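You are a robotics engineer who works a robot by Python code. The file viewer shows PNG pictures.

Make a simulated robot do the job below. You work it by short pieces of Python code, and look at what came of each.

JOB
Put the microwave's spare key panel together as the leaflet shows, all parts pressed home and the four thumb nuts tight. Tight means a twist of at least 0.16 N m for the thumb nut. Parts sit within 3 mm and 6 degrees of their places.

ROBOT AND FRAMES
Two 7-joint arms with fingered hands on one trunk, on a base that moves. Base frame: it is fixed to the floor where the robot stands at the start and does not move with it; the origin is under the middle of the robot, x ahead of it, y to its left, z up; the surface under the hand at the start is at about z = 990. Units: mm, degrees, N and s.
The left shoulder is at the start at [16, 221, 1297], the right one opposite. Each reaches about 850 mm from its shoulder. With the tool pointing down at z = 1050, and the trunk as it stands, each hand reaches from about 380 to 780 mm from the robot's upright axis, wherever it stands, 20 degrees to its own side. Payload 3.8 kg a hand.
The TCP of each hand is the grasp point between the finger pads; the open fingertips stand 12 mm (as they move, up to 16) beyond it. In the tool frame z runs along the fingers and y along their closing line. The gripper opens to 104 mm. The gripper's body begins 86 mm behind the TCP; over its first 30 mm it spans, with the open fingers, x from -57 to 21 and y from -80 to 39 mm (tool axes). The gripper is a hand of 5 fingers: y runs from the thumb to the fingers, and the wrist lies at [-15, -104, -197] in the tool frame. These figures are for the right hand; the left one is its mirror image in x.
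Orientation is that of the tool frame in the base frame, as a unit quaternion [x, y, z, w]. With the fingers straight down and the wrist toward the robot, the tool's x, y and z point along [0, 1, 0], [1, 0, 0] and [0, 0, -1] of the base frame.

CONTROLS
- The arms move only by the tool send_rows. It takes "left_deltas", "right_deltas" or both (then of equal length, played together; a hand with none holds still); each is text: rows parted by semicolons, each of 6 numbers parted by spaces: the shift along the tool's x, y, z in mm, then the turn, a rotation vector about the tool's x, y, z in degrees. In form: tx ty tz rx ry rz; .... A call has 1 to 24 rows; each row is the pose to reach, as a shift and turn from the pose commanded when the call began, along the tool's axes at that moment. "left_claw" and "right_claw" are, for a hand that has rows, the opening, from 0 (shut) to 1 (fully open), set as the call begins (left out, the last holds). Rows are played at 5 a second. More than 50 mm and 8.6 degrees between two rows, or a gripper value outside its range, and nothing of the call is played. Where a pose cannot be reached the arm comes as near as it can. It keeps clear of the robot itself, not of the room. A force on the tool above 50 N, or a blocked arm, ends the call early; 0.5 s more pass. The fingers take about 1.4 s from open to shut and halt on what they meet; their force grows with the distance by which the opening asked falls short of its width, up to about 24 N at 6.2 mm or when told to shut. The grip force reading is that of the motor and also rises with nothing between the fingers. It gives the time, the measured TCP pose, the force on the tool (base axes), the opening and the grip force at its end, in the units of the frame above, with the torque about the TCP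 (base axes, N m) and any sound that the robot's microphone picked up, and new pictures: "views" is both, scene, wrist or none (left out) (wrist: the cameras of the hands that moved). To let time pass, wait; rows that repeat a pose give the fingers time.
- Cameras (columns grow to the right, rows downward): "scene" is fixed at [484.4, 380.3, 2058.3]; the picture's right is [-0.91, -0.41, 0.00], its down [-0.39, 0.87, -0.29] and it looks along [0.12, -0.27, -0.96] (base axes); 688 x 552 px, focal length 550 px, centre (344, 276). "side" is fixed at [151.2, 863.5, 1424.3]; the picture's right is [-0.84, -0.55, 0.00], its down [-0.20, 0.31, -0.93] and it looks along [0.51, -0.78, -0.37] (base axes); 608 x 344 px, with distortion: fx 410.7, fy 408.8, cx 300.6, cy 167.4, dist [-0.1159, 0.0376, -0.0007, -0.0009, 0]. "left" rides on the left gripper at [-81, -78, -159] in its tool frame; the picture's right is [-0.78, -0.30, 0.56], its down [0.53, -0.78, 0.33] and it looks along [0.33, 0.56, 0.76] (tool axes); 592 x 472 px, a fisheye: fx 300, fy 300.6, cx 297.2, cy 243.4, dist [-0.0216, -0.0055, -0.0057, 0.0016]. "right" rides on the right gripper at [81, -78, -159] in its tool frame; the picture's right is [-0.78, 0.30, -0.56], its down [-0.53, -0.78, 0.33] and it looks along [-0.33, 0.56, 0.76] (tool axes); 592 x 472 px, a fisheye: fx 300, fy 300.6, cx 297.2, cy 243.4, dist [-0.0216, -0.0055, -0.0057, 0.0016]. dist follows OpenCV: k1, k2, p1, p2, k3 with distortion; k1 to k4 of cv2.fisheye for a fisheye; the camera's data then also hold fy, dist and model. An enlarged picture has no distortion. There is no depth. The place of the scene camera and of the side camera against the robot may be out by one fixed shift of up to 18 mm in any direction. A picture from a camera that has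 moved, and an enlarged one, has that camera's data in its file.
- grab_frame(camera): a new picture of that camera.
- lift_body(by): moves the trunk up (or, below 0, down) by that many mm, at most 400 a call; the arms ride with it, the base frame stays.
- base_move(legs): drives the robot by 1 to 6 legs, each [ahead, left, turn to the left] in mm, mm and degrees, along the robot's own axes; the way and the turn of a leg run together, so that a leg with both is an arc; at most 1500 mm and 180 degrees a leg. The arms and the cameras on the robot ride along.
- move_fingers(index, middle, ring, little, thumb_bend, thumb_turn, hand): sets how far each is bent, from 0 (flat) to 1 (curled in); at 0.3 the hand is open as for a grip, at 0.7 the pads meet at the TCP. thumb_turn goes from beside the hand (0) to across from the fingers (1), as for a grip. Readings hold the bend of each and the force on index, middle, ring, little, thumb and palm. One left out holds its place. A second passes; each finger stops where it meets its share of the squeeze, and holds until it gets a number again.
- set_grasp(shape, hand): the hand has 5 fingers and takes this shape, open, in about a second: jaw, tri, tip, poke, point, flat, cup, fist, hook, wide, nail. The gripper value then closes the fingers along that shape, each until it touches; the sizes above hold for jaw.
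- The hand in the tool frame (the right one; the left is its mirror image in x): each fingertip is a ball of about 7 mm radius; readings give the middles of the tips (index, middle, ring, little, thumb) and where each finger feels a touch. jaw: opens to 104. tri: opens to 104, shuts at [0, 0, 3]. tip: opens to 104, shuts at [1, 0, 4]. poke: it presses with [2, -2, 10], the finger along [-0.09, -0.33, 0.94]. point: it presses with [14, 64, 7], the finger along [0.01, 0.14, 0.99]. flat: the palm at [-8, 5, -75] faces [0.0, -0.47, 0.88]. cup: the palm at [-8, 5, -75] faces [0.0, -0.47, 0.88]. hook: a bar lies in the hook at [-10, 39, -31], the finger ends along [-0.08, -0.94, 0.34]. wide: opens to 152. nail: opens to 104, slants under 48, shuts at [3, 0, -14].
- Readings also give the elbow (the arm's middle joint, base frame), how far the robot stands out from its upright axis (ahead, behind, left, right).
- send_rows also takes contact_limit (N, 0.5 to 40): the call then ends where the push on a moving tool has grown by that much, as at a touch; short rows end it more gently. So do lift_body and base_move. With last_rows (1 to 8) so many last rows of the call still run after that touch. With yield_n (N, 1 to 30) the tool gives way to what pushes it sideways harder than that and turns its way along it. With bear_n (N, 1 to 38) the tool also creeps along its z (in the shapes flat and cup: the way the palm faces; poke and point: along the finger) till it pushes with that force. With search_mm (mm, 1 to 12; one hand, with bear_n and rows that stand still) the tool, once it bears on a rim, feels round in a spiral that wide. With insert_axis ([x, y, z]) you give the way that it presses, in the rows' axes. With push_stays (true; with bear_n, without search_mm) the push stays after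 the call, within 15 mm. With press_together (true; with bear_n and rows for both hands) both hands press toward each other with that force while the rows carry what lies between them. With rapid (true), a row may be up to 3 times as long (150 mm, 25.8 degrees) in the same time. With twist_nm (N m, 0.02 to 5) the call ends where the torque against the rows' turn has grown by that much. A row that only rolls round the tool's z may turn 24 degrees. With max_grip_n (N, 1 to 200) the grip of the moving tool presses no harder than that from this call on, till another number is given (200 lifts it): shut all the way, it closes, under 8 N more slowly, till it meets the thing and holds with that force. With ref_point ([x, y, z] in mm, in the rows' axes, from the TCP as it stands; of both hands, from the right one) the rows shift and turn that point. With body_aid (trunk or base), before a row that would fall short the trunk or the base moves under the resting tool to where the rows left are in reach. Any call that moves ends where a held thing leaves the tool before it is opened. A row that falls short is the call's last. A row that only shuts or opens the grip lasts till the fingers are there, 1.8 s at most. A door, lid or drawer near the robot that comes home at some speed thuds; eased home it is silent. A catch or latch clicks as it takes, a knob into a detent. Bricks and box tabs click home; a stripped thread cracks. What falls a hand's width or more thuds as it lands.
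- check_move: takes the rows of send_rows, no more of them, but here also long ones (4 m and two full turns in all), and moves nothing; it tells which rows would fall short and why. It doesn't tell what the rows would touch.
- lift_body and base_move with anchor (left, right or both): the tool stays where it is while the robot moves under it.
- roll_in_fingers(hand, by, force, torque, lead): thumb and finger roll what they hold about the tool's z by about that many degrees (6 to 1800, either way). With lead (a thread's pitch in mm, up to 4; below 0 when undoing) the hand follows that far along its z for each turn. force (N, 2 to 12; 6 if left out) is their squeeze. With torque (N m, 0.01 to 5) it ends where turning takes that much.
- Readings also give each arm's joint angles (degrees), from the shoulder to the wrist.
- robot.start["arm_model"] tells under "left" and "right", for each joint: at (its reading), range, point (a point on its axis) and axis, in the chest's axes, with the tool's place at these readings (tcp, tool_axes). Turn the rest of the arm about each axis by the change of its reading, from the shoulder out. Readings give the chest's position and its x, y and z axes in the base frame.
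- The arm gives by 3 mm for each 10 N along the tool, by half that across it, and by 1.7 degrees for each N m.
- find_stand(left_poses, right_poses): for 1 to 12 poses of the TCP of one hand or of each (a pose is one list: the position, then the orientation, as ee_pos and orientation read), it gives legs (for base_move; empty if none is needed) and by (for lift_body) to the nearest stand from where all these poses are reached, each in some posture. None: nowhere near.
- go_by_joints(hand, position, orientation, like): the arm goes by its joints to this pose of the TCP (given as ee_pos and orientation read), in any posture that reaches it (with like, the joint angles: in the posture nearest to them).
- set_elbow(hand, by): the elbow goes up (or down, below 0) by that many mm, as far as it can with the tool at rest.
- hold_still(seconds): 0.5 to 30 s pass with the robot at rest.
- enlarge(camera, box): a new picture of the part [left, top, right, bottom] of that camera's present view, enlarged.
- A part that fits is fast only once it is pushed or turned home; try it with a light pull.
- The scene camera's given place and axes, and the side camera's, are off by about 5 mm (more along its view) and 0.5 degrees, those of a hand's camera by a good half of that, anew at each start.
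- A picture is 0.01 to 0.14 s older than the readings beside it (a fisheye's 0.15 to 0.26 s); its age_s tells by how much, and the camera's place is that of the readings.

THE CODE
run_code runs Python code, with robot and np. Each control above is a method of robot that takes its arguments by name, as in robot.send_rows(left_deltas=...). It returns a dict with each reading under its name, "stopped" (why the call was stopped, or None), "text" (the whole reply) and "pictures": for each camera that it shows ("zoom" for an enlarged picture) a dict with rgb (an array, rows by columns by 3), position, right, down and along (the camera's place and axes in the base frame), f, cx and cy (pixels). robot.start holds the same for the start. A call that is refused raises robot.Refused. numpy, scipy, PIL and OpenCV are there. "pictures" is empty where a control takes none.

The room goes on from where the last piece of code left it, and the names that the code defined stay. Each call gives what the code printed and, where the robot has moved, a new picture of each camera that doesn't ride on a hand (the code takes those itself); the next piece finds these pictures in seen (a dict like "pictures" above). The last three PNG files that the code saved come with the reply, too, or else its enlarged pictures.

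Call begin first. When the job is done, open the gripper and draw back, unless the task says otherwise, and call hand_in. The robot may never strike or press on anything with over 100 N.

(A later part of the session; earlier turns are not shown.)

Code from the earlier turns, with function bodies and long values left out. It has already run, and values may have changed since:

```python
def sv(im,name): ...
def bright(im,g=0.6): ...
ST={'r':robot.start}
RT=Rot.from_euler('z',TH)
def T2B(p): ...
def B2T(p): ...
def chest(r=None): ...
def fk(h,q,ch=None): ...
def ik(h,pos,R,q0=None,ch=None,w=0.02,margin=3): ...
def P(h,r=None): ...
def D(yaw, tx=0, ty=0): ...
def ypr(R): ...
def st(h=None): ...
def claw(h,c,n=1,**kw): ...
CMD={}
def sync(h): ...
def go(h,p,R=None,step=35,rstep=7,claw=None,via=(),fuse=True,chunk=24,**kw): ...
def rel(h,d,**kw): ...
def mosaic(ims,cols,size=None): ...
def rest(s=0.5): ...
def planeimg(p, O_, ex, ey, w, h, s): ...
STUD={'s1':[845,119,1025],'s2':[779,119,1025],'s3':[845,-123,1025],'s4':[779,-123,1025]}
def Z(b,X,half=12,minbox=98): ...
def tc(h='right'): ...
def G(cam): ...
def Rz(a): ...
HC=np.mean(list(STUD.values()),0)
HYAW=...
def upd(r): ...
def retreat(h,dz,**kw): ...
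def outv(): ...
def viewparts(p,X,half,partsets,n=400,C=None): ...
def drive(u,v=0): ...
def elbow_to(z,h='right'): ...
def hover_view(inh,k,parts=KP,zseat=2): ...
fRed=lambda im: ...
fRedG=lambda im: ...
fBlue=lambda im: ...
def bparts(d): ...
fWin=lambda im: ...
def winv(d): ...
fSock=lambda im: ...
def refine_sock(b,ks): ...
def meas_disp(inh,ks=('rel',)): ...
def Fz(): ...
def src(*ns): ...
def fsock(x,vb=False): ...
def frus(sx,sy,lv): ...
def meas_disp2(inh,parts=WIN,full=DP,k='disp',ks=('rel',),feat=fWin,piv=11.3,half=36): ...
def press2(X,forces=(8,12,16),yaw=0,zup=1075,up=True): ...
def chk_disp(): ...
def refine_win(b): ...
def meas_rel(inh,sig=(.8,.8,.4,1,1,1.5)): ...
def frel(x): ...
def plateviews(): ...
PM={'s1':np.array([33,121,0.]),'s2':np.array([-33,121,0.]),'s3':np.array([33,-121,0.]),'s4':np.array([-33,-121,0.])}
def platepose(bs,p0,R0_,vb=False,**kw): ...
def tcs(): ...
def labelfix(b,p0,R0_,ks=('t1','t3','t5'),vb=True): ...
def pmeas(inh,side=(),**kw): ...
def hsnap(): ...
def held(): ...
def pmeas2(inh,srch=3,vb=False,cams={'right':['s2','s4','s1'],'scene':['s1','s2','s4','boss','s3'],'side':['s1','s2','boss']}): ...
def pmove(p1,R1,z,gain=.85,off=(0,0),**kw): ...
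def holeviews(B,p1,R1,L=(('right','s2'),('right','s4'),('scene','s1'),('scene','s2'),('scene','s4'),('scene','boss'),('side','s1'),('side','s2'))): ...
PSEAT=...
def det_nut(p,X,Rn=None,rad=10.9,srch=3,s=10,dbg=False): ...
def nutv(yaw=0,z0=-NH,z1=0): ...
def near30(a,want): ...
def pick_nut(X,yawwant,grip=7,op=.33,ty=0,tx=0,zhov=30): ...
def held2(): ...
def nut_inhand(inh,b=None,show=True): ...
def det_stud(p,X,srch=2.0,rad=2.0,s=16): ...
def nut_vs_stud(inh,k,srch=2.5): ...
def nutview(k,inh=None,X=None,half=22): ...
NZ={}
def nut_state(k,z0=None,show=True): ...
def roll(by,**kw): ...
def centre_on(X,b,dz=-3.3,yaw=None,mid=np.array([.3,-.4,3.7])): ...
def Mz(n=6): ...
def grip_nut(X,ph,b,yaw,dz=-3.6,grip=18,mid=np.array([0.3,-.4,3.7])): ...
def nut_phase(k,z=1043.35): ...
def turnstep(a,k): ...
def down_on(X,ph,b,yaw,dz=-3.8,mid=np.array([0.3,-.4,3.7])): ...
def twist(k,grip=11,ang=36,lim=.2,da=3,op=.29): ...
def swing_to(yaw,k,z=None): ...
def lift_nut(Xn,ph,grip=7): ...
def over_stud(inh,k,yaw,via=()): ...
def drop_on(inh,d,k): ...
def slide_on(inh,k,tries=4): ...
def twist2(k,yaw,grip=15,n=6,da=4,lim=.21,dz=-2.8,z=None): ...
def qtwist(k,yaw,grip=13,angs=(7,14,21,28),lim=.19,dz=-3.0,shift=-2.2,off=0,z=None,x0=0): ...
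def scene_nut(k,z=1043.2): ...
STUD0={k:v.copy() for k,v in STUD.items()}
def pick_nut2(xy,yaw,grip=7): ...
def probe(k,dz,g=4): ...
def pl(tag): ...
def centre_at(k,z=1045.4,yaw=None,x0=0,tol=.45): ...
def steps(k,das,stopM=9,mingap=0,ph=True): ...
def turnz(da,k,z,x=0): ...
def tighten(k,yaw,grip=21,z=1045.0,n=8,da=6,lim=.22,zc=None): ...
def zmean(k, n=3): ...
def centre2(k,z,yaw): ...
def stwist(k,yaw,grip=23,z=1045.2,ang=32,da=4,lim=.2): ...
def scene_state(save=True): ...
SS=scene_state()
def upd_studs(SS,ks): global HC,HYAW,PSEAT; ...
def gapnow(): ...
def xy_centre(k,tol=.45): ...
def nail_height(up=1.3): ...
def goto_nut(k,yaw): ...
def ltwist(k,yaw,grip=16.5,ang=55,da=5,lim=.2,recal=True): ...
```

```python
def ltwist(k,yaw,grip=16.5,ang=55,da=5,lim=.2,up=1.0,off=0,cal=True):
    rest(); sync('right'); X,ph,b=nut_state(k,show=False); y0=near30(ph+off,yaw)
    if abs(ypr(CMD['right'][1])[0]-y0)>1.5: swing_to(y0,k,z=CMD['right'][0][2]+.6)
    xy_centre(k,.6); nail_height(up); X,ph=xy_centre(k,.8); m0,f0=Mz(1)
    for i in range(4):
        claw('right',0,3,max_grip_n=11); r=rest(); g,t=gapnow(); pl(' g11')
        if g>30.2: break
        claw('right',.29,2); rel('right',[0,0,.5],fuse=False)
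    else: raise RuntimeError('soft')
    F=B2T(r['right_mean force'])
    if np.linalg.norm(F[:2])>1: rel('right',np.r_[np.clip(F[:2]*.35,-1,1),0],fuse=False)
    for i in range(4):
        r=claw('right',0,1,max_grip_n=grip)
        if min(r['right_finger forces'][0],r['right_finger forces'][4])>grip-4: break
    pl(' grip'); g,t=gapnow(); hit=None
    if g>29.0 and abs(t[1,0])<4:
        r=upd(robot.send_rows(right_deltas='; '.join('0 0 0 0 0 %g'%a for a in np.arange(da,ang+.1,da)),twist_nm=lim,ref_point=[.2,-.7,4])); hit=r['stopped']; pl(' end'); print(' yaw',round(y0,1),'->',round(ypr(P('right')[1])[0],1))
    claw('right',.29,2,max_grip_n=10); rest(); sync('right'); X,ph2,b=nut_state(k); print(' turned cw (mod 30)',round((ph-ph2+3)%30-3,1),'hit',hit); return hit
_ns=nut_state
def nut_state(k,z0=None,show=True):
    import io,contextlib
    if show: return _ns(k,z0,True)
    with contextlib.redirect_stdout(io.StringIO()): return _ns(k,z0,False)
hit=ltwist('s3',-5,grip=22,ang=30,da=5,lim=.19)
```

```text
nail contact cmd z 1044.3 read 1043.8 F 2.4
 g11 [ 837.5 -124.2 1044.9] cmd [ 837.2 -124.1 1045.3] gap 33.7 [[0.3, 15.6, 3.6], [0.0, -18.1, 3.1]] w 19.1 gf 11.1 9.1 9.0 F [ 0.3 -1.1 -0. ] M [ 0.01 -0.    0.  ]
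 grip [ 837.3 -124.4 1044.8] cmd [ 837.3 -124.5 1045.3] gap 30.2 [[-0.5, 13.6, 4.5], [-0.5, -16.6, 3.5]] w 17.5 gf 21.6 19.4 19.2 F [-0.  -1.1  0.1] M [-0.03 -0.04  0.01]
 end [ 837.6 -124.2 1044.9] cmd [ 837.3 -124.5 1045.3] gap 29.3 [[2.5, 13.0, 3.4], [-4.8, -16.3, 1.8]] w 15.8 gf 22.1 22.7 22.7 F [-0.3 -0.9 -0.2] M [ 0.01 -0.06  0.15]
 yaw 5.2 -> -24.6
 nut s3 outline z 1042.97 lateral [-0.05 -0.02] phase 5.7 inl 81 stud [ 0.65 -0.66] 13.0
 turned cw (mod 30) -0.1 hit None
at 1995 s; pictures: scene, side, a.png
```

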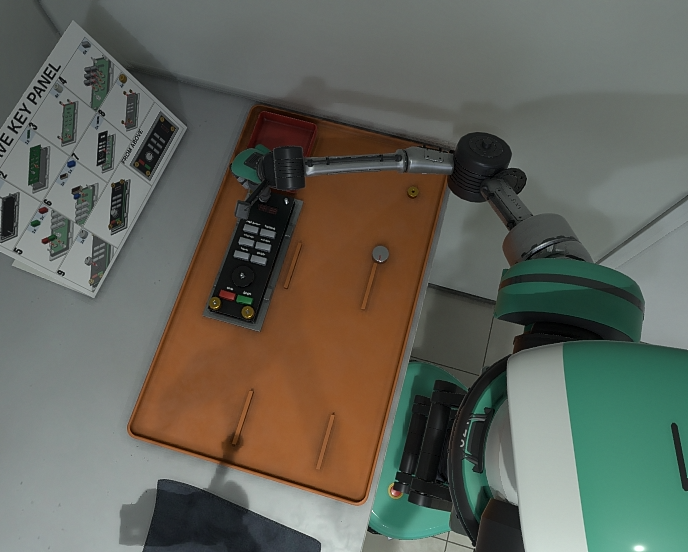

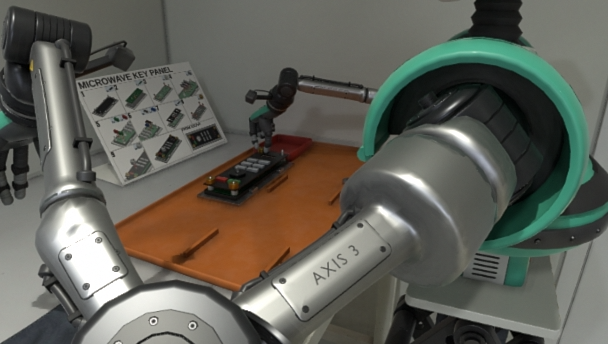

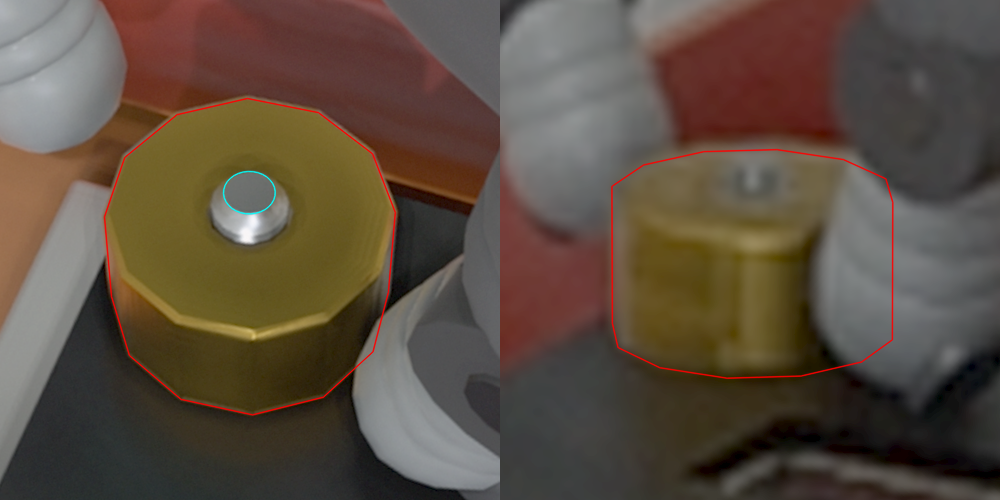

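```python
def prep(k,yaw,grip=22,up=1.0,off=0):
    rest(); sync('right'); X,ph,b=nut_state(k,show=False); y0=near30(ph+off,yaw)
    if abs(ypr(CMD['right'][1])[0]-y0)>1.5: swing_to(y0,k,z=CMD['right'][0][2]+.6)
    xy_centre(k,.6); nail_height(up); X,ph=xy_centre(k,.8)
    for i in range(4):
        claw('right',0,3,max_grip_n=11); r=rest(); g,t=gapnow()
        if g>30.2: break
        pl(' soft'); claw('right',.29,2); rel('right',[0,0,.5],fuse=False)
    else: raise RuntimeError('soft')
    F=B2T(r['right_mean force'])
    if np.linalg.norm(F[:2])>1: rel('right',np.r_[np.clip(F[:2]*.35,-1,1),0],fuse=False)
    for i in range(4):
        r=claw('right',0,1,max_grip_n=grip)
        if min(r['right_finger forces'][0],r['right_finger forces'][4])>grip-4: break
    pl(' grip'); g,t=gapnow(); return ph,(g>29.0 and abs(t[1,0])<4)
def wind(k,das,lim=.21,tw=None):
    ms=[]; F=np.zeros(3)
    for da in das:
        p,R=CMD['right']; c=p+R.apply([.2,-.7,0]); Q=Rz(-da); pn=c+Q.apply(p-c)+np.r_[np.clip(F[:2]*.2,-.8,.8),0]
        r=go('right',pn,Q*R,rstep=5,fuse=False); m=B2T(r['right_moment'])[2]; F=B2T(r['right_contact_force']); g,t=gapnow(); ms.append(m)
        print('  ',round(ypr(P('right')[1])[0],1),'Mz',round(m,2),'F',np.round(F,1),r['right_finger forces'][0],r['right_finger forces'][4],t.tolist(),'gap',round(g,1),nut_phase(k))
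        if r['stopped'] or g<26.5 or np.linalg.norm(F)>8 or (len(ms)>1 and np.mean(ms[-2:])>lim): break
    return ms
def finish(k,ph):
    claw('right',.29,2,max_grip_n=10); rest(); sync('right'); X,ph2,b=nut_state(k); print(' turned cw (mod 30)',round((ph-ph2+3)%30-3,1))
ph,ok=prep('s3',30,grip=23)
if ok: ms=wind('s3',[15,5,5,5,4,4,4,4,4,4,4])
finish('s3',ph)
```

```text
nail contact cmd z 1043.6 read 1043.5 F 2.7
 soft [ 838.7 -122.7 1045. ] cmd [ 837.4 -123.1 1044.6] gap 27.9 [[1.0, 12.6, 2.7], [-0.5, -15.3, 1.3]] w 16.1 gf 10.9 8.6 8.7 F [ 0.1 -0.5  0.1] M [ 0.01 -0.01  0.  ]
 grip [ 837.6 -122.2 1043.8] cmd [ 837.4 -123.1 1045.1] gap 31.8 [[0.2, 14.1, 3.7], [0.3, -17.7, 3.1]] w 16.7 gf 22.7 20.6 20.2 F [0.3 0.1 0.3] M [0.02 0.01 0.02]
   20.4 Mz 0.1 F [-0.6 -0.3  1.2] 21.2 21.8 [[0.5, 13.8, 3.9], [-3.1, -16.9, 2.7]] gap 30.7 (5.5, 60)
   15.6 Mz 0.13 F [-1.5 -0.3  1.4] 21.9 22.9 [[0.3, 14.4, 3.8], [-2.0, -17.2, 2.5]] gap 31.6 (6.1, 61)
   10.6 Mz 0.18 F [-0.1 -0.1  2.8] 22.6 23.0 [[0.3, 14.4, 3.8], [-2.0, -17.2, 2.5]] gap 31.6 (5.3, 62)
   5.5 Mz 0.19 F [ 1.7 -0.5  1.7] 23.7 22.5 [[0.3, 14.4, 3.8], [-1.6, -17.9, 1.5]] gap 32.3 (0.8, 60)
   1.6 Mz 0.12 F [-0.3  0.8  2.2] 21.3 21.6 [[1.2, 13.8, 4.3], [-0.3, -15.5, 3.2]] gap 29.3 (28.1, 61)
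   -2.4 Mz 0.22 F [ 0.1 -0.   1.1] 22.8 23.3 [[0.6, 13.9, 3.9], [0.4, -17.1, 2.6]] gap 31.0 (24.0, 62)
   -6.2 Mz 0.22 F [-0.3 -0.1  0.9] 23.2 23.6 [[0.6, 13.9, 3.9], [1.1, -16.7, 2.3]] gap 30.6 (17.4, 60)
 nut s3 outline z 1042.92 lateral [0.01 0.01] phase 17.8 inl 75 stud [1.46 0.66] 11.3
 turned cw (mod 30) 17.4
at 2025 s; pictures: scene, side, a.png
```

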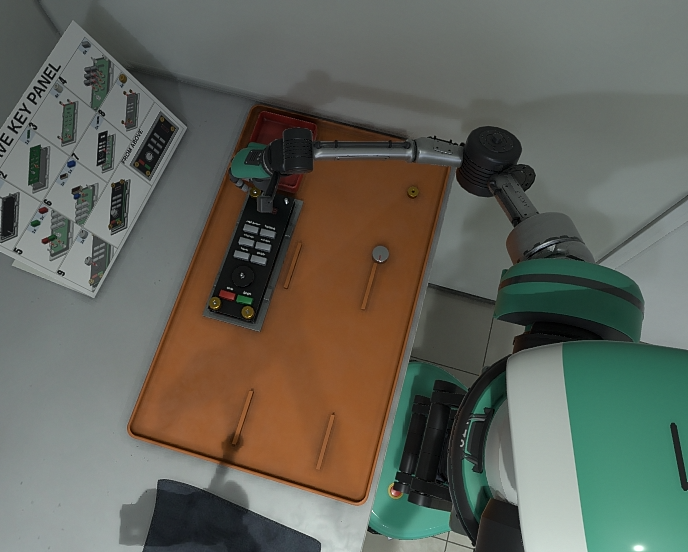

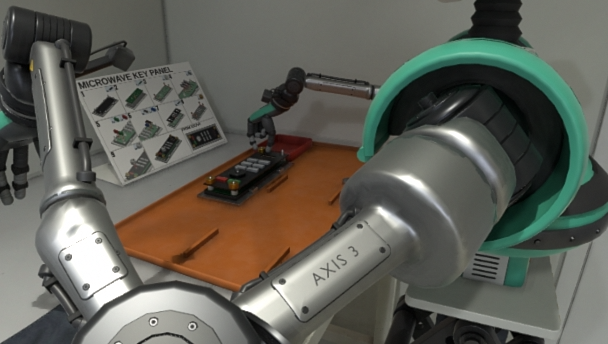

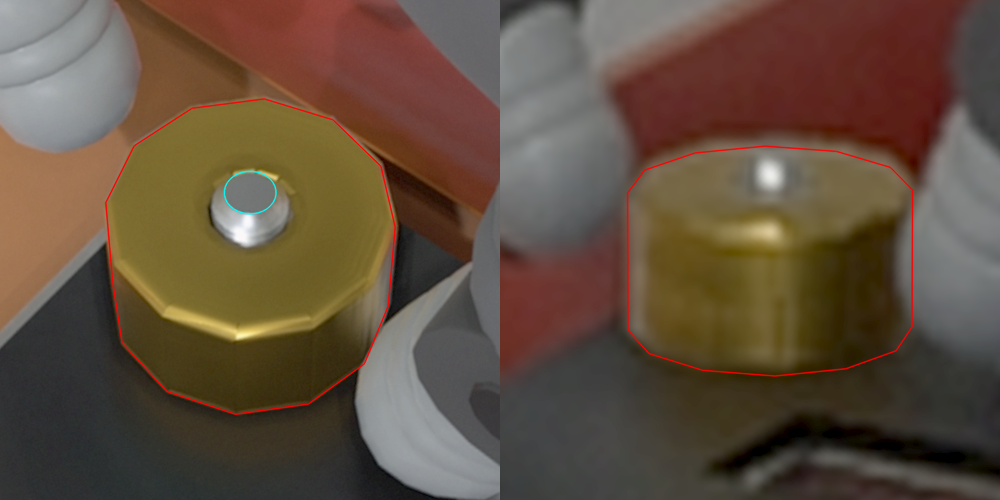

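```python
TIGHT={'s3':ms}
retreat('right',42); go('right',[835,0,1095],D(10),step=20,chunk=4); goto_nut('s1',12); st('right')
ph,ok=prep('s1',8,grip=23)
if ok: ms=wind('s1',[15,5,5,5,4,4,4,4,4,4,4,4],lim=.21)
finish('s1',ph)
```

```text
right T[ 837.9  119.6 1045.2] yaw 21.5 lean[-0.2 -0. ] F[ 0.6 -0.6 -0.7] M[-0.02  0.01 -0.01] w 29.0 ff [0.0, 0.0, 0.1, 0.1, 0.0, 0.1] J[ 58  37 -54  91  50 -69  22] elb[ 491 -134 1179]
 nail contact cmd z 1042.6 read 1042.5 F 2.7
 grip [ 837.   119.8 1044.4] cmd [ 838.   119.4 1043.6] gap 29.1 [[-0.3, 13.4, 4.3], [0.2, -15.7, 2.8]] w 13.3 gf 22.9 21.9 20.0 F [ 0.7 -0.   0.1] M [ 0.02 -0.03  0.06]
   7.0 Mz 0.13 F [ 1.7  3.1 -0.1] 24.0 22.0 [[0.3, 13.4, 4.4], [-3.8, -15.7, 3.6]] gap 29.1 (20.7, 62)
   1.8 Mz 0.15 F [ 0.7 -0.6 -0.2] 22.8 23.3 [[0.3, 13.4, 4.4], [-2.0, -15.5, 1.6]] gap 28.9 (19.1, 64)
   -3.2 Mz 0.14 F [ 1.6 -1.   0.6] 23.8 22.8 [[0.3, 13.4, 4.4], [-2.0, -15.5, 1.6]] gap 28.9 (21.2, 63)
   -8.3 Mz 0.2 F [ 0.2 -1.6  0. ] 23.4 23.6 [[0.3, 13.4, 4.4], [-1.2, -16.4, 3.2]] gap 29.8 (20.6, 58)
SHORT right 4.2 0.3
   -12.2 Mz 0.15 F [-0.8 -4.8  0.9] 20.2 22.5 [[0.3, 13.4, 4.4], [0.4, -16.7, 2.6]] gap 30.1 (21.5, 61)
   -16.8 Mz 0.1 F [-5.2 -8.4  0. ] 18.4 21.3 [[1.1, 12.7, 3.7], [3.0, -15.9, 3.3]] gap 28.6 (20.5, 59)
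 nut s1 outline z 1043.19 lateral [-0.08 -0.04] phase 21.2 inl 89 stud [ 1.01 -0.04] 10.3
 turned cw (mod 30) 0.3
at 2059 s; pictures: scene, side, a.png
```

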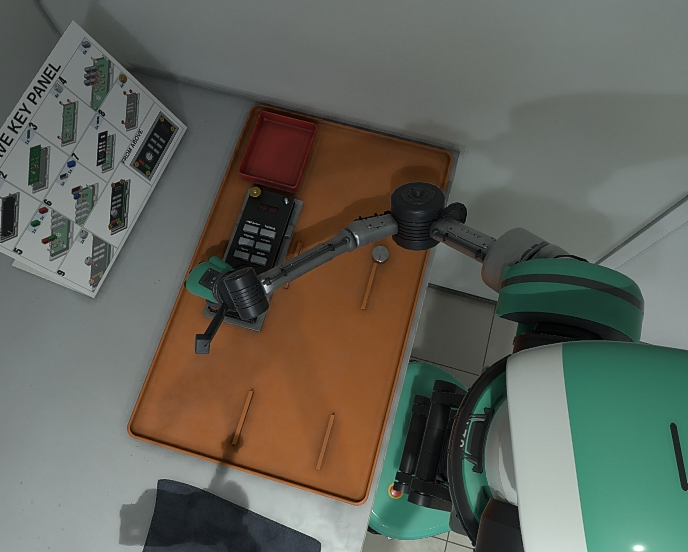

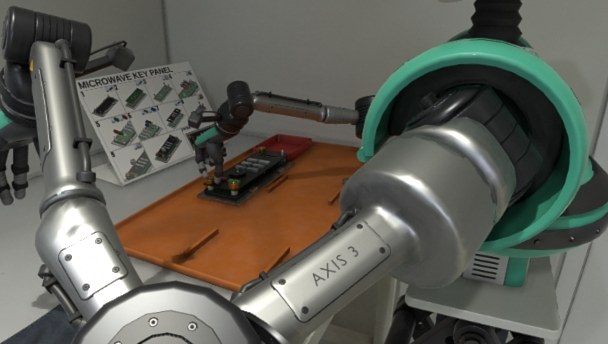

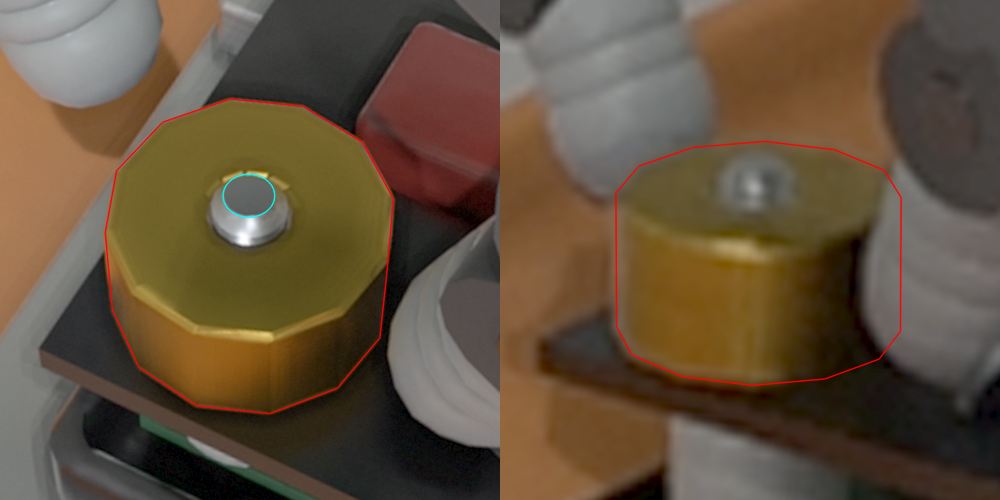

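```python
ph,ok=prep('s1',15,grip=24,up=1.6)
if ok: ms=wind('s1',[15,4,4,3,3,3,3,3,3,3,3],lim=.21)
finish('s1',ph)
```

```text
SHORT right 5.0 0.7
 nail contact cmd z 1043.9 read 1044.6 F 2.7
 grip [ 836.6  119.2 1044.5] cmd [ 837.8  119.5 1045.5] gap 30.5 [[0.9, 13.9, 4.3], [0.0, -16.6, 2.9]] w 15.8 gf 24.0 22.0 22.2 F [0.5 0.2 0.1] M [ 0.    0.01 -0.01]
   6.3 Mz 0.02 F [-0.4 -1.9 -0.3] 19.5 20.8 [[2.3, 14.1, 5.0], [-2.4, -17.0, 3.0]] gap 31.1 (21.3, 66)
   2.4 Mz 0.16 F [ 1.7 -1.   1.3] 23.5 23.6 [[1.2, 12.8, 4.2], [-2.4, -17.0, 3.0]] gap 29.8 (21.1, 67)
   -1.4 Mz 0.17 F [-0.  -3.2  0.1] 23.2 25.1 [[1.2, 12.8, 4.2], [-4.2, -17.5, 3.5]] gap 30.3 (19.7, 67)
SHORT right 7.1 0.4
   -5.0 Mz 0.06 F [ -4.7 -13.3   0.5] 18.6 22.3 [[0.7, 11.6, 3.1], [1.9, -15.5, 1.9]] gap 27.1 (21.2, 67)
 nut s1 outline z 1043.17 lateral [0.05 0.04] phase 21.3 inl 89 stud [0.7  0.82] 8.8
 turned cw (mod 30) 0.3
at 2082 s; pictures: scene, side, a.png
```

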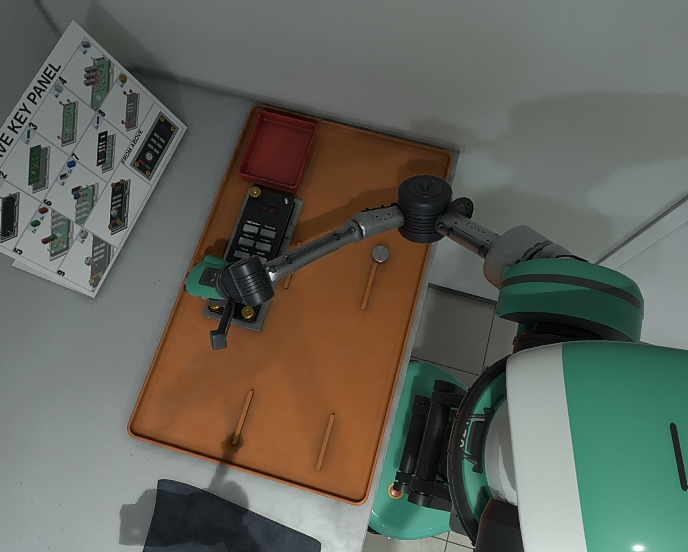

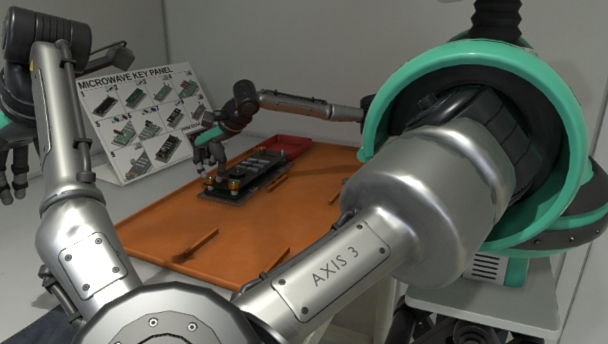

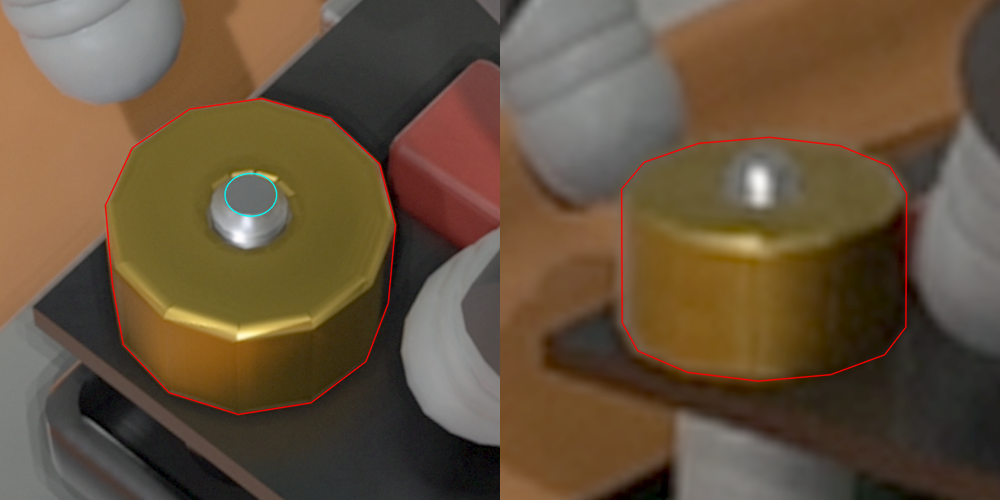

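```python
def prep(k,yaw,grip=23,up=1.4,off=0,x0=.6):
    rest(); sync('right'); X,ph,b=nut_state(k,show=False); y0=near30(ph+off,yaw)
    if abs(ypr(CMD['right'][1])[0]-y0)>1.5: swing_to(y0,k,z=CMD['right'][0][2]+.6)
    rest(); sync('right'); xy_centre(k,.6); nail_height(up); X,ph=xy_centre(k,.4); rel('right',CMD['right'][1].apply([x0,0,0]),fuse=False)
    X,ph,b=nut_state(k,show=False); print(' nut in tool',np.round(b['hp'][1].inv().apply(X-b['hp'][0]),2))
    for i in range(4):
        claw('right',0,3,max_grip_n=11); r=rest(); g,t=gapnow()
        if g>30.6: break
        pl(' soft'); claw('right',.29,2); rel('right',[0,0,.5],fuse=False)
    else: raise RuntimeError('soft')
    for i in range(4):
        r=claw('right',0,1,max_grip_n=grip)
        if min(r['right_finger forces'][0],r['right_finger forces'][4])>grip-4: break
    pl(' grip'); g,t=gapnow(); return ph,(g>29.0 and abs(t[1,0])<4)
def wind(k,das,lim=.21,x0=.6,kf=.15):
    ms=[]; F=np.zeros(3)
    for da in das:
        p,R=CMD['right']; c=p+R.apply([.2-x0,-.7,0]); Q=Rz(-da); Ft=R.inv().apply(F); pn=c+Q.apply(p-c)+R.apply([np.clip(-Ft[0]*kf,-.7,.7),0,0])
        r=go('right',pn,Q*R,rstep=5,fuse=False); m=B2T(r['right_moment'])[2]; F=B2T(r['right_contact_force']); g,t=gapnow(); ms.append(m)
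        print('  ',round(ypr(P('right')[1])[0],1),'Mz',round(m,2),'Ftool',np.round(CMD['right'][1].inv().apply(F),1),r['right_finger forces'][0],r['right_finger forces'][4],t.tolist(),'gap',round(g,1),nut_phase(k))
        if r['stopped'] or g<26.5 or np.linalg.norm(F)>7.5 or (len(ms)>1 and np.mean(ms[-2:])>lim): break
    return ms
ph,ok=prep('s1',15)
if ok: ms=wind('s1',[12,5,4,4,4,4,4,4,4,4,4],lim=.21)
finish('s1',ph)
```

```text
SHORT right 4.3 0.4
 nail contact cmd z 1042.7 read 1043.1 F 0.7
 nut in tool [-0.58 -0.18  1.95]
 grip [ 837.3  120.  1045.5] cmd [ 836.3  119.8 1044.1] gap 30.6 [[0.2, 14.7, 4.3], [0.3, -15.9, 3.2]] w 15.9 gf 22.8 22.0 22.2 F [ 0.   0.6 -0.1] M [-0.   -0.01  0.05]
   9.7 Mz 0.12 Ftool [ 2.1 -0.5 -0.6] 23.1 23.0 [[1.7, 15.1, 4.2], [-3.4, -16.3, 3.1]] gap 31.4 (20.2, 65)
   5.1 Mz 0.15 Ftool [ 5.1  0.3 -0.2] 24.1 21.9 [[2.2, 14.3, 3.5], [-2.4, -16.1, 3.0]] gap 30.4 (20.3, 65)
   1.1 Mz 0.21 Ftool [ 5.2  0.7 -0.3] 24.7 21.6 [[2.2, 14.3, 3.5], [-0.3, -16.2, 3.4]] gap 30.5 (18.6, 62)
   -3.1 Mz 0.14 Ftool [ 3.2 -0.2 -0.2] 23.3 22.2 [[2.2, 14.3, 3.5], [0.5, -16.6, 3.4]] gap 30.9 (20.5, 58)
   -7.0 Mz 0.22 Ftool [3.5 0.2 1.2] 23.9 23.1 [[2.2, 14.3, 3.5], [0.5, -16.6, 3.4]] gap 30.9 (21.1, 65)
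   -10.9 Mz 0.21 Ftool [ 4.2 -0.4 -0.2] 25.4 24.2 [[2.2, 14.3, 3.5], [-0.9, -16.4, 3.7]] gap 30.7 (18.9, 67)
 nut s1 outline z 1043.12 lateral [-0.02 -0.02] phase 20.8 inl 89 stud [ 1.08 -1.15] 10.2
 turned cw (mod 30) 0.5
at 2107 s; pictures: scene, side, a.png
```

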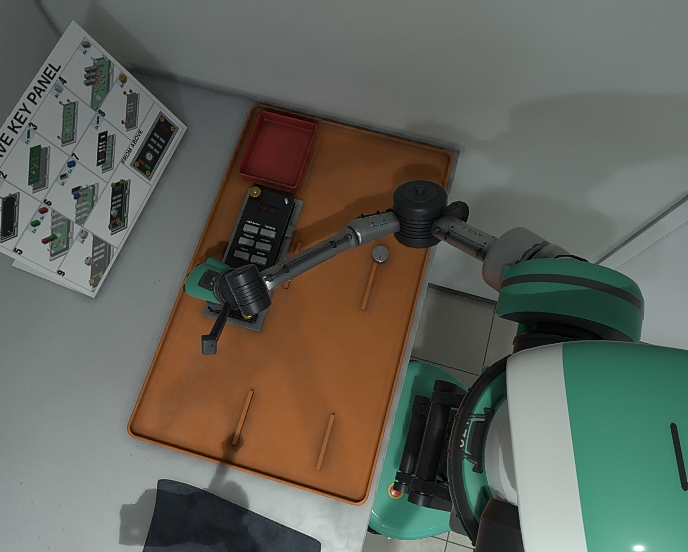

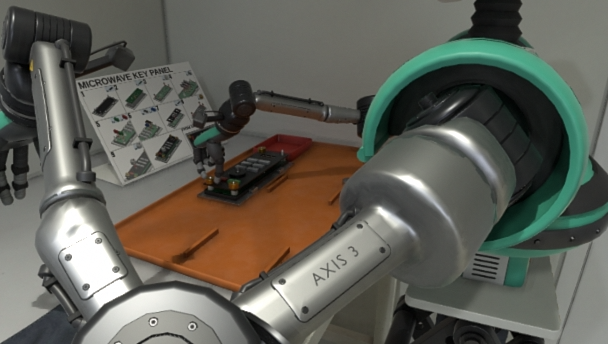

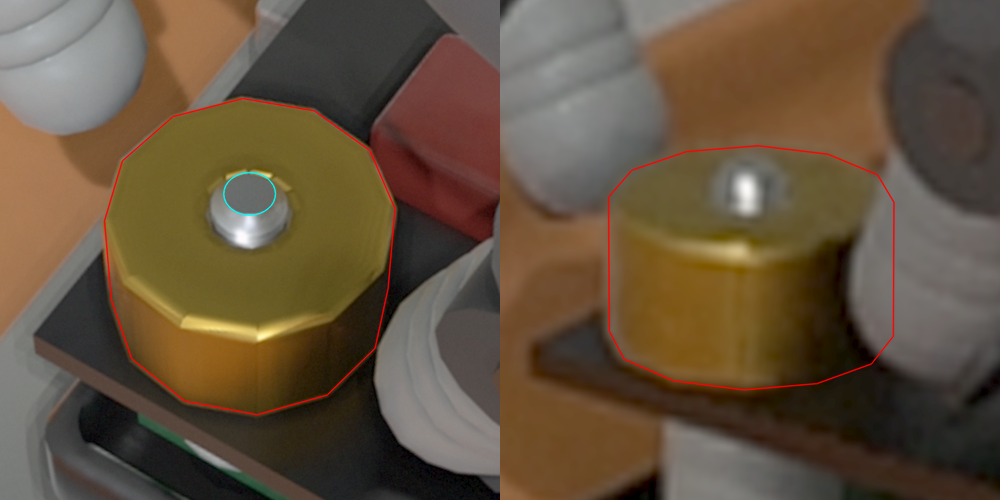

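```python
TIGHT['s1']=ms
retreat('right',36); goto_nut('s2',50); st('right')
ph,ok=prep('s2',45,x0=.3)
if ok: ms=wind('s2',[12,5,4,4,4,4,4,4,4,4,4],lim=.21,x0=.3)
finish('s2',ph)
```

```text
right T[ 772.1  119.3 1046.5] yaw 36.8 lean[0.1 0.2] F[-0.4 -0.4  0.6] M[-0.01 -0.06  0.02] w 32.5 ff [0.1, 0.1, 0.1, 0.0, 0.0, 0.0] J[ 52  46 -51 105  60 -67  11] elb[ 455 -172 1176]
 nail contact cmd z 1043.4 read 1042.2 F 2.3
 nut in tool [-0.37 -0.77  0.73]
 grip [ 770.6  121.2 1043.8] cmd [ 772.2  119.5 1044.8] gap 31.0 [[0.0, 13.9, 3.6], [-0.5, -17.1, 3.2]] w 18.0 gf 23.5 19.7 20.4 F [-0.5 -0.1  0.3] M [-0.01 -0.01  0.05]
   25.1 Mz 0.13 Ftool [ 4.  -0.3 -0.1] 23.1 22.2 [[1.1, 13.7, 3.7], [-2.3, -16.1, 1.5]] gap 29.8 (4.7, 58)
SHORT right 4.2 0.7
   20.4 Mz 0.14 Ftool [ 3.3 -0.9  0.1] 23.4 21.3 [[1.1, 13.7, 3.7], [-0.5, -16.0, 3.3]] gap 29.7 (3.9, 55)
   16.2 Mz 0.19 Ftool [ 5.7  0.2 -1. ] 24.8 21.9 [[1.1, 13.7, 3.7], [-0.8, -16.5, 1.5]] gap 30.2 (4.0, 50)
   12.4 Mz 0.15 Ftool [ 3.2 -0.6  0.6] 21.8 22.0 [[1.1, 13.7, 3.7], [0.9, -16.5, 2.5]] gap 30.2 (4.3, 50)
   8.6 Mz 0.21 Ftool [ 2.4 -0.2 -0.3] 22.5 22.7 [[1.1, 13.7, 3.7], [0.9, -16.5, 2.5]] gap 30.2 (2.8, 48)
SHORT right 5.6 0.5
   3.9 Mz 0.12 Ftool [-1.2 -1.1 -0.6] 19.1 21.7 [[1.4, 13.4, 3.9], [2.5, -16.6, 3.2]] gap 30.0 (3.8, 45)
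   0.0 Mz 0.13 Ftool [-2.2 -0.4 -0.4] 20.3 22.1 [[0.9, 14.3, 4.0], [0.5, -17.4, 3.1]] gap 31.7 (2.9, 41)
   -4.0 Mz 0.16 Ftool [-1.7 -0.5 -0.2] 21.0 22.8 [[0.9, 14.3, 4.0], [0.0, -16.8, 2.9]] gap 31.1 (2.7, 46)
   -8.0 Mz 0.06 Ftool [-6.7 -1.  -1.4] 18.1 20.4 [[1.3, 13.3, 4.7], [0.4, -15.5, 3.3]] gap 28.8 (4.5, 39)
   -12.1 Mz 0.11 Ftool [-7.3 -2.6 -1.4] 18.9 22.6 [[1.3, 13.3, 4.7], [-1.6, -15.2, 3.4]] gap 28.5 (2.8, 42)
 nut s2 outline z 1043.34 lateral [0.09 0.06] phase 5.3 inl 64 stud [ 0.35 -0.38] 11.4
 turned cw (mod 30) -0.2
at 2144 s; pictures: scene, side, a.png
```

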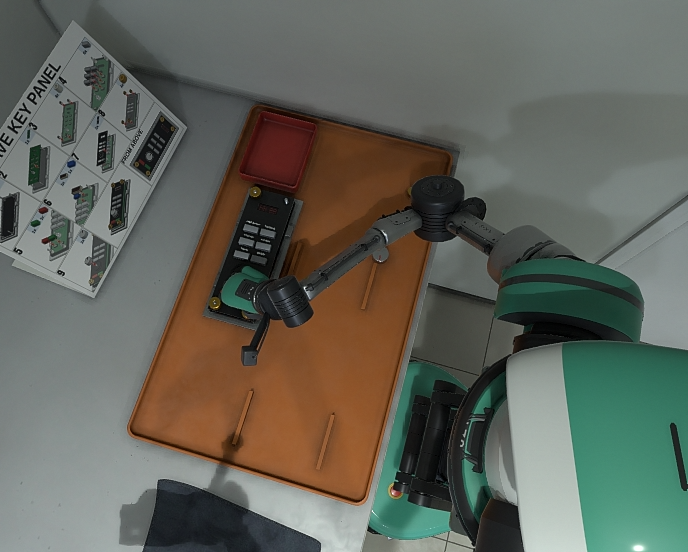

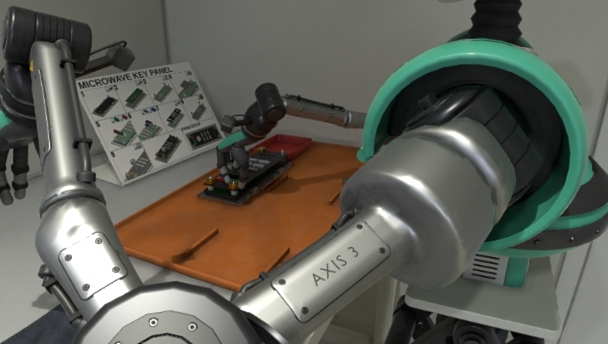

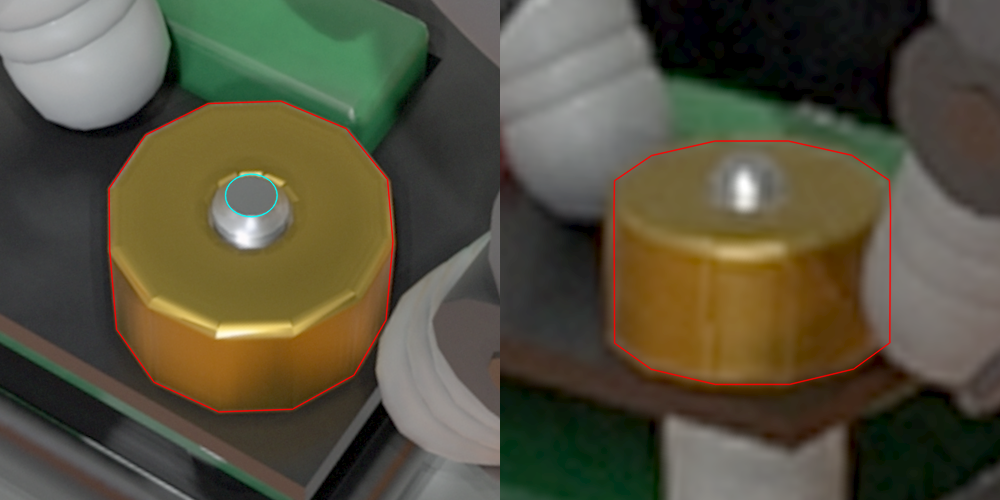

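```python
TIGHT['s2']=ms
retreat('right',42); go('right',[760,20,1100],D(-20),step=20,rstep=6,chunk=4); elbow_to(1200); st('right')
c,C=chest(); q0=np.array(ST['r']['right_joint angles'])
for bu in (-110,-150,-190):
    ch=(c+T2B(np.array([bu-45,0,0.])),C)
    for yw in (-30,-60,-80):
        q,e,a=ik('right',T2B(np.array([528,-229,1008.])),RT*D(yw),q0,ch); pts=fk('right',q,ch)[2]; print(bu,yw,np.round(q),round(e,1),np.round(B2T(pts[3])),np.round(B2T(pts[5])))
```

```text
right T[ 759.7   18.8 1100.1] yaw -19.9 lean[-0.   0.5] F[-0.1  0.1  0.7] M[-0.01 -0.01 -0.03] w 29.8 ff [0.1, 0.0, 0.1, 0.1, 0.0, 0.0] J[ 51  49 -44 116  37 -97  63] elb[ 446 -185 1182]
-110 -30 [ 43.  96. -60. 115.  50. -52.  69.] 0.0 [ 129. -273. 1311.] [ 430. -190. 1205.]
-110 -60 [ 37.  85. -50. 113.  43. -80.  95.] 0.0 [ 164. -269. 1271.] [ 463. -146. 1205.]
-110 -80 [ 34.  74. -41. 108.  40. -98. 106.] 0.0 [ 192. -255. 1228.] [ 495. -129. 1205.]
-150 -30 [ 39.  87. -51. 107.  50. -57.  63.] 0.0 [ 119. -270. 1278.] [ 430. -190. 1205.]
-150 -60 [ 35.  74. -42. 104.  39. -84.  87.] 0.0 [ 153. -256. 1230.] [ 463. -146. 1205.]
-150 -80 [  37.   64.  -38.   98.   33. -101.   99.] 0.0 [ 183. -234. 1194.] [ 495. -129. 1205.]
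-190 -30 [ 37.  76. -43.  98.  48. -62.  56.] 0.0 [ 110. -258. 1238.] [ 430. -190. 1205.]
-190 -60 [ 39.  64. -39.  95.  34. -87.  81.] 0.0 [ 146. -235. 1199.] [ 463. -146. 1205.]
-190 -80 [  43.   56.  -39.   88.   28. -101.   93.] 0.0 [ 177. -211. 1181.] [ 495. -129. 1205.]
at 2148 s; pictures: scene, side
```

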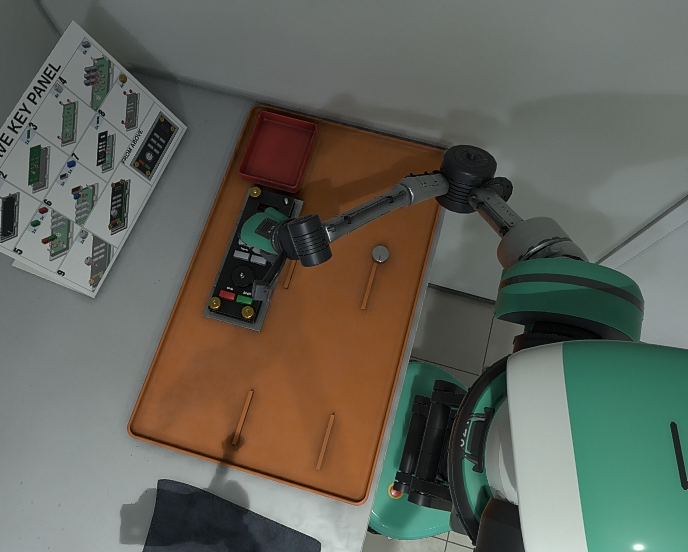

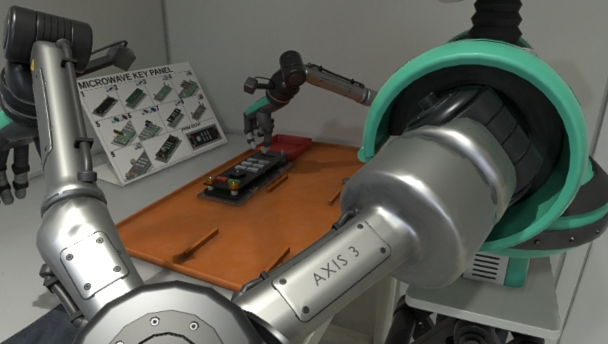

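```python
drive(-190); st('right')
go('right',[570,-105,1075],D(-40),step=18,rstep=6,chunk=3); rest(); st('right'); print(outv())
KX=np.array([558,-76,1005.]); KV=[]; b=G('right'); KV.append(Z(b,KX,30)); sc=G('scene'); KS=Z(sc,KX,30)
go('right',[530,-227,1070],D(-60),step=15,rstep=6,chunk=3); st('right'); print(outv()); go('right',[528,-229,1038],D(-60),step=10,chunk=2,contact_limit=3,claw=.29); st('right'); print(outv())
inh=pick_nut2([527.8,-229],-60); print(outv())
sv(mosaic([viewparts(KV[0],KX,28,[],550),viewparts(KS,KX,28,[],550)],2),'b.png')
```

```text
base [   2.7  243.2 1300.8] [-11.7, 243.3, 8.4]
right T[ 524.9   19.9 1100.1] yaw -19.9 lean[-0.2 -0.1] F[-0.2 -0.2  0. ] M[0.   0.03 0.  ] w 29.7 ff [0.1, 0.0, 0.0, 0.0, 0.0, 0.1] J[ 51  49 -44 116  37 -98  63] elb[ 209 -186 1186]
right T[ 570.4 -105.  1076.7] yaw -40.4 lean[-0.1 -0.1] F[-0.5  0.4  0.5] M[-0.02  0.04  0.01] w 29.7 ff [0.1, 0.1, 0.0, 0.0, 0.0, 0.1] J[ 49  52 -40 100  32 -94  67] elb[ 203 -196 1189]
-277
right T[ 529.1 -227.  1068.5] yaw -59.9 lean[-0.   0.2] F[ 0.   0.  -0.4] M[ 0.02 -0.01  0.01] w 29.7 ff [0.0, 0.0, 0.0, 0.1, 0.0, 0.0] J[ 42  64 -34  97  36 -94  76] elb[ 152 -233 1211]
-308
right T[ 527.7 -228.7 1038.6] yaw -59.8 lean[-0.1  0.1] F[-0.2  0.2 -0.5] M[-0.03  0.03 -0.04] w 29.7 ff [0.0, 0.0, 0.1, 0.1, 0.0, 0.0] J[ 39  64 -35  96  34 -90  78] elb[ 148 -234 1203]
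-307
 nut [ 527.5 -229.9 1007.6] [ 0.39 10.97 74.    5.33]
right T[ 527.  -230.3 1007.1] yaw -55.1 lean[-0.2  0.2] F[0.7 0.7 0.3] M[ 0.02 -0.01  0.05] w 29.7 ff [0.1, 0.2, 0.0, 0.1, 0.1, 0.0] J[ 35  65 -35  96  34 -83  76] elb[ 134 -235 1200]
 nut [ 527.2 -229.3 1007.6] [ 0.31 10.93 79.    4.48]
 w 17.7 ff [6.1, 0.1, 0.0, 0.0, 5.9, 0.0] touch [[0.7, 10.6, 4.4], None, None, None, [0.4, -11.6, 3.2]] tips [[-0.4, 14.7, 4.3], [-7.5, -1.7, -58.4], [0.0, -17.9, 2.7]] F [-0.06 -0.47  0.19]
 w 18.1 ff [5.9, 0.0, 0.0, 0.0, 6.0, 0.1] touch [[-0.1, 11.4, 3.9], None, None, None, [0.2, -11.3, 3.7]] tips [[-0.4, 14.7, 4.3], [-7.5, -1.7, -58.4], [0.0, -17.9, 2.7]] F [-0.17 -0.02 -0.34]
 nut in hand [ 0.13 -1.18 -0.01] [ 0.36 10.91 61.    2.66]
-309
at 2167 s; pictures: scene, side, a.png, b.png
```

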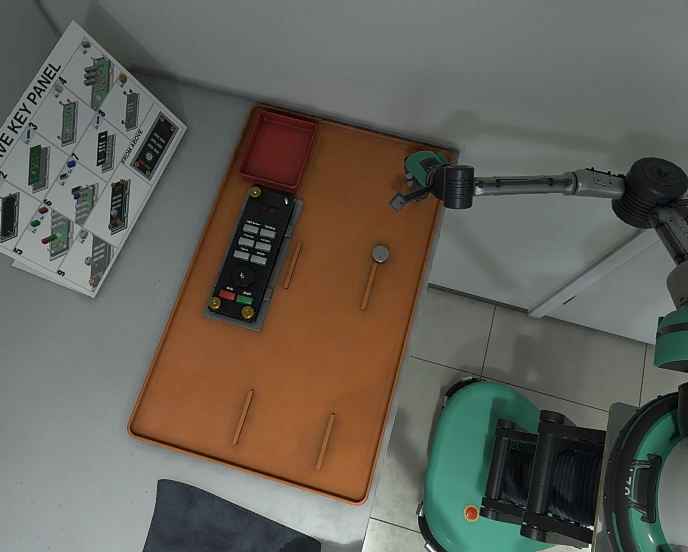

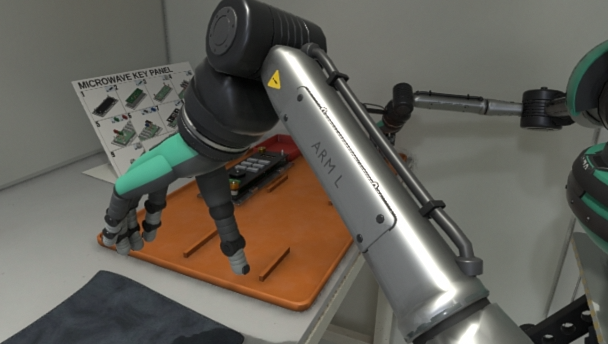

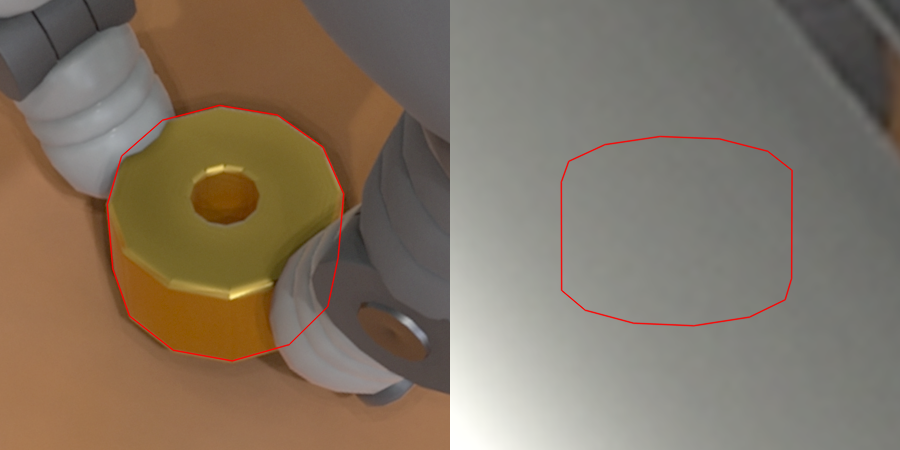

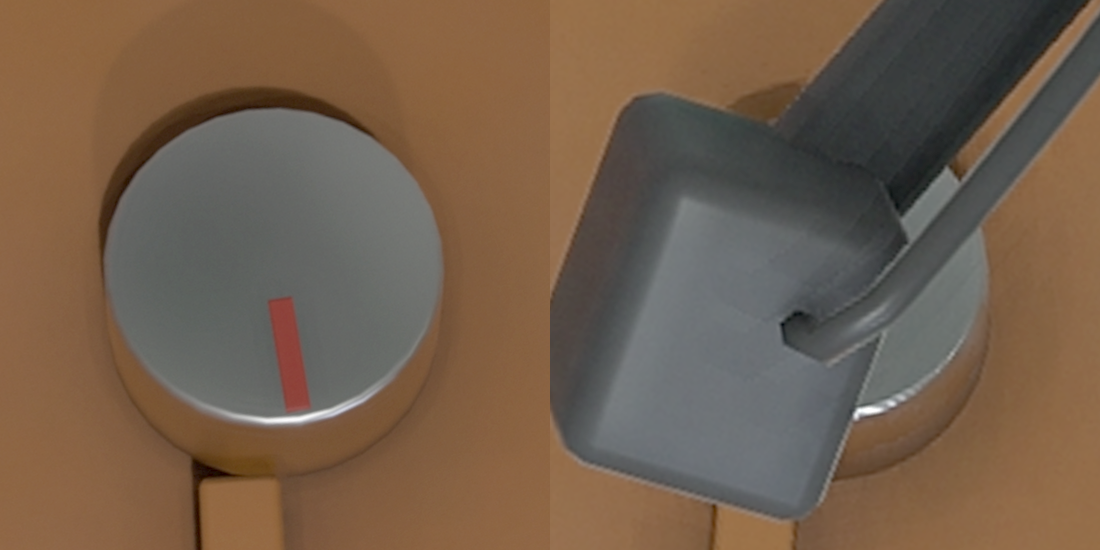

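```python
rel('right',[0,0,70],step=12); go('right',[545,-40,1095],D(-10),step=18,rstep=6,chunk=3); held2(); st('right'); print(outv()); elbow_to(1195)
drive(45); held2(); st('right'); print(outv())
inh,d=over_stud(inh,'s4',5)
```

```text
right T[ 544.6  -38.8 1095.2] yaw -9.9 lean[-0.  -0.2] F[0.4 0.7 0. ] M[-0.03 -0.03  0.  ] w 18.0 ff [6.0, 0.0, 0.0, 0.0, 6.0, 0.0] J[ 48  58 -39 111  46 -83  47] elb[ 180 -215 1199]
-296
base [ 234.6  242.2 1300.8] [222.0, 272.8, 8.3]
right T[ 778.5  -38.2 1094.6] yaw -10.1 lean[0.1 0.1] F[-0.4 -0.1  0.7] M[-0.03  0.01  0.03] w 17.9 ff [6.2, 0.1, 0.0, 0.0, 6.1, 0.0] J[ 47  58 -39 111  46 -83  47] elb[ 409 -217 1197]
-295
right T[ 770.4 -124.1 1083.4] yaw 5.2 lean[-0.3  0.2] F[ 0.8  0.8 -0.5] M[-0.04  0.01  0.01] w 18.5 ff [6.6, 0.0, 0.0, 0.0, 6.5, 0.1] J[ 39  71 -32 103  66 -65  19] elb[ 359 -247 1227]
-322
 nut in hand [ 0.73 -1.32 -0.01] [ 0.38 11.   65.   28.39]
 stud seen [0.38 0.26 0.  ] 10.4 nut-stud [-1.12 -0.67 25.42]
at 2180 s; pictures: scene, side, a.png
```

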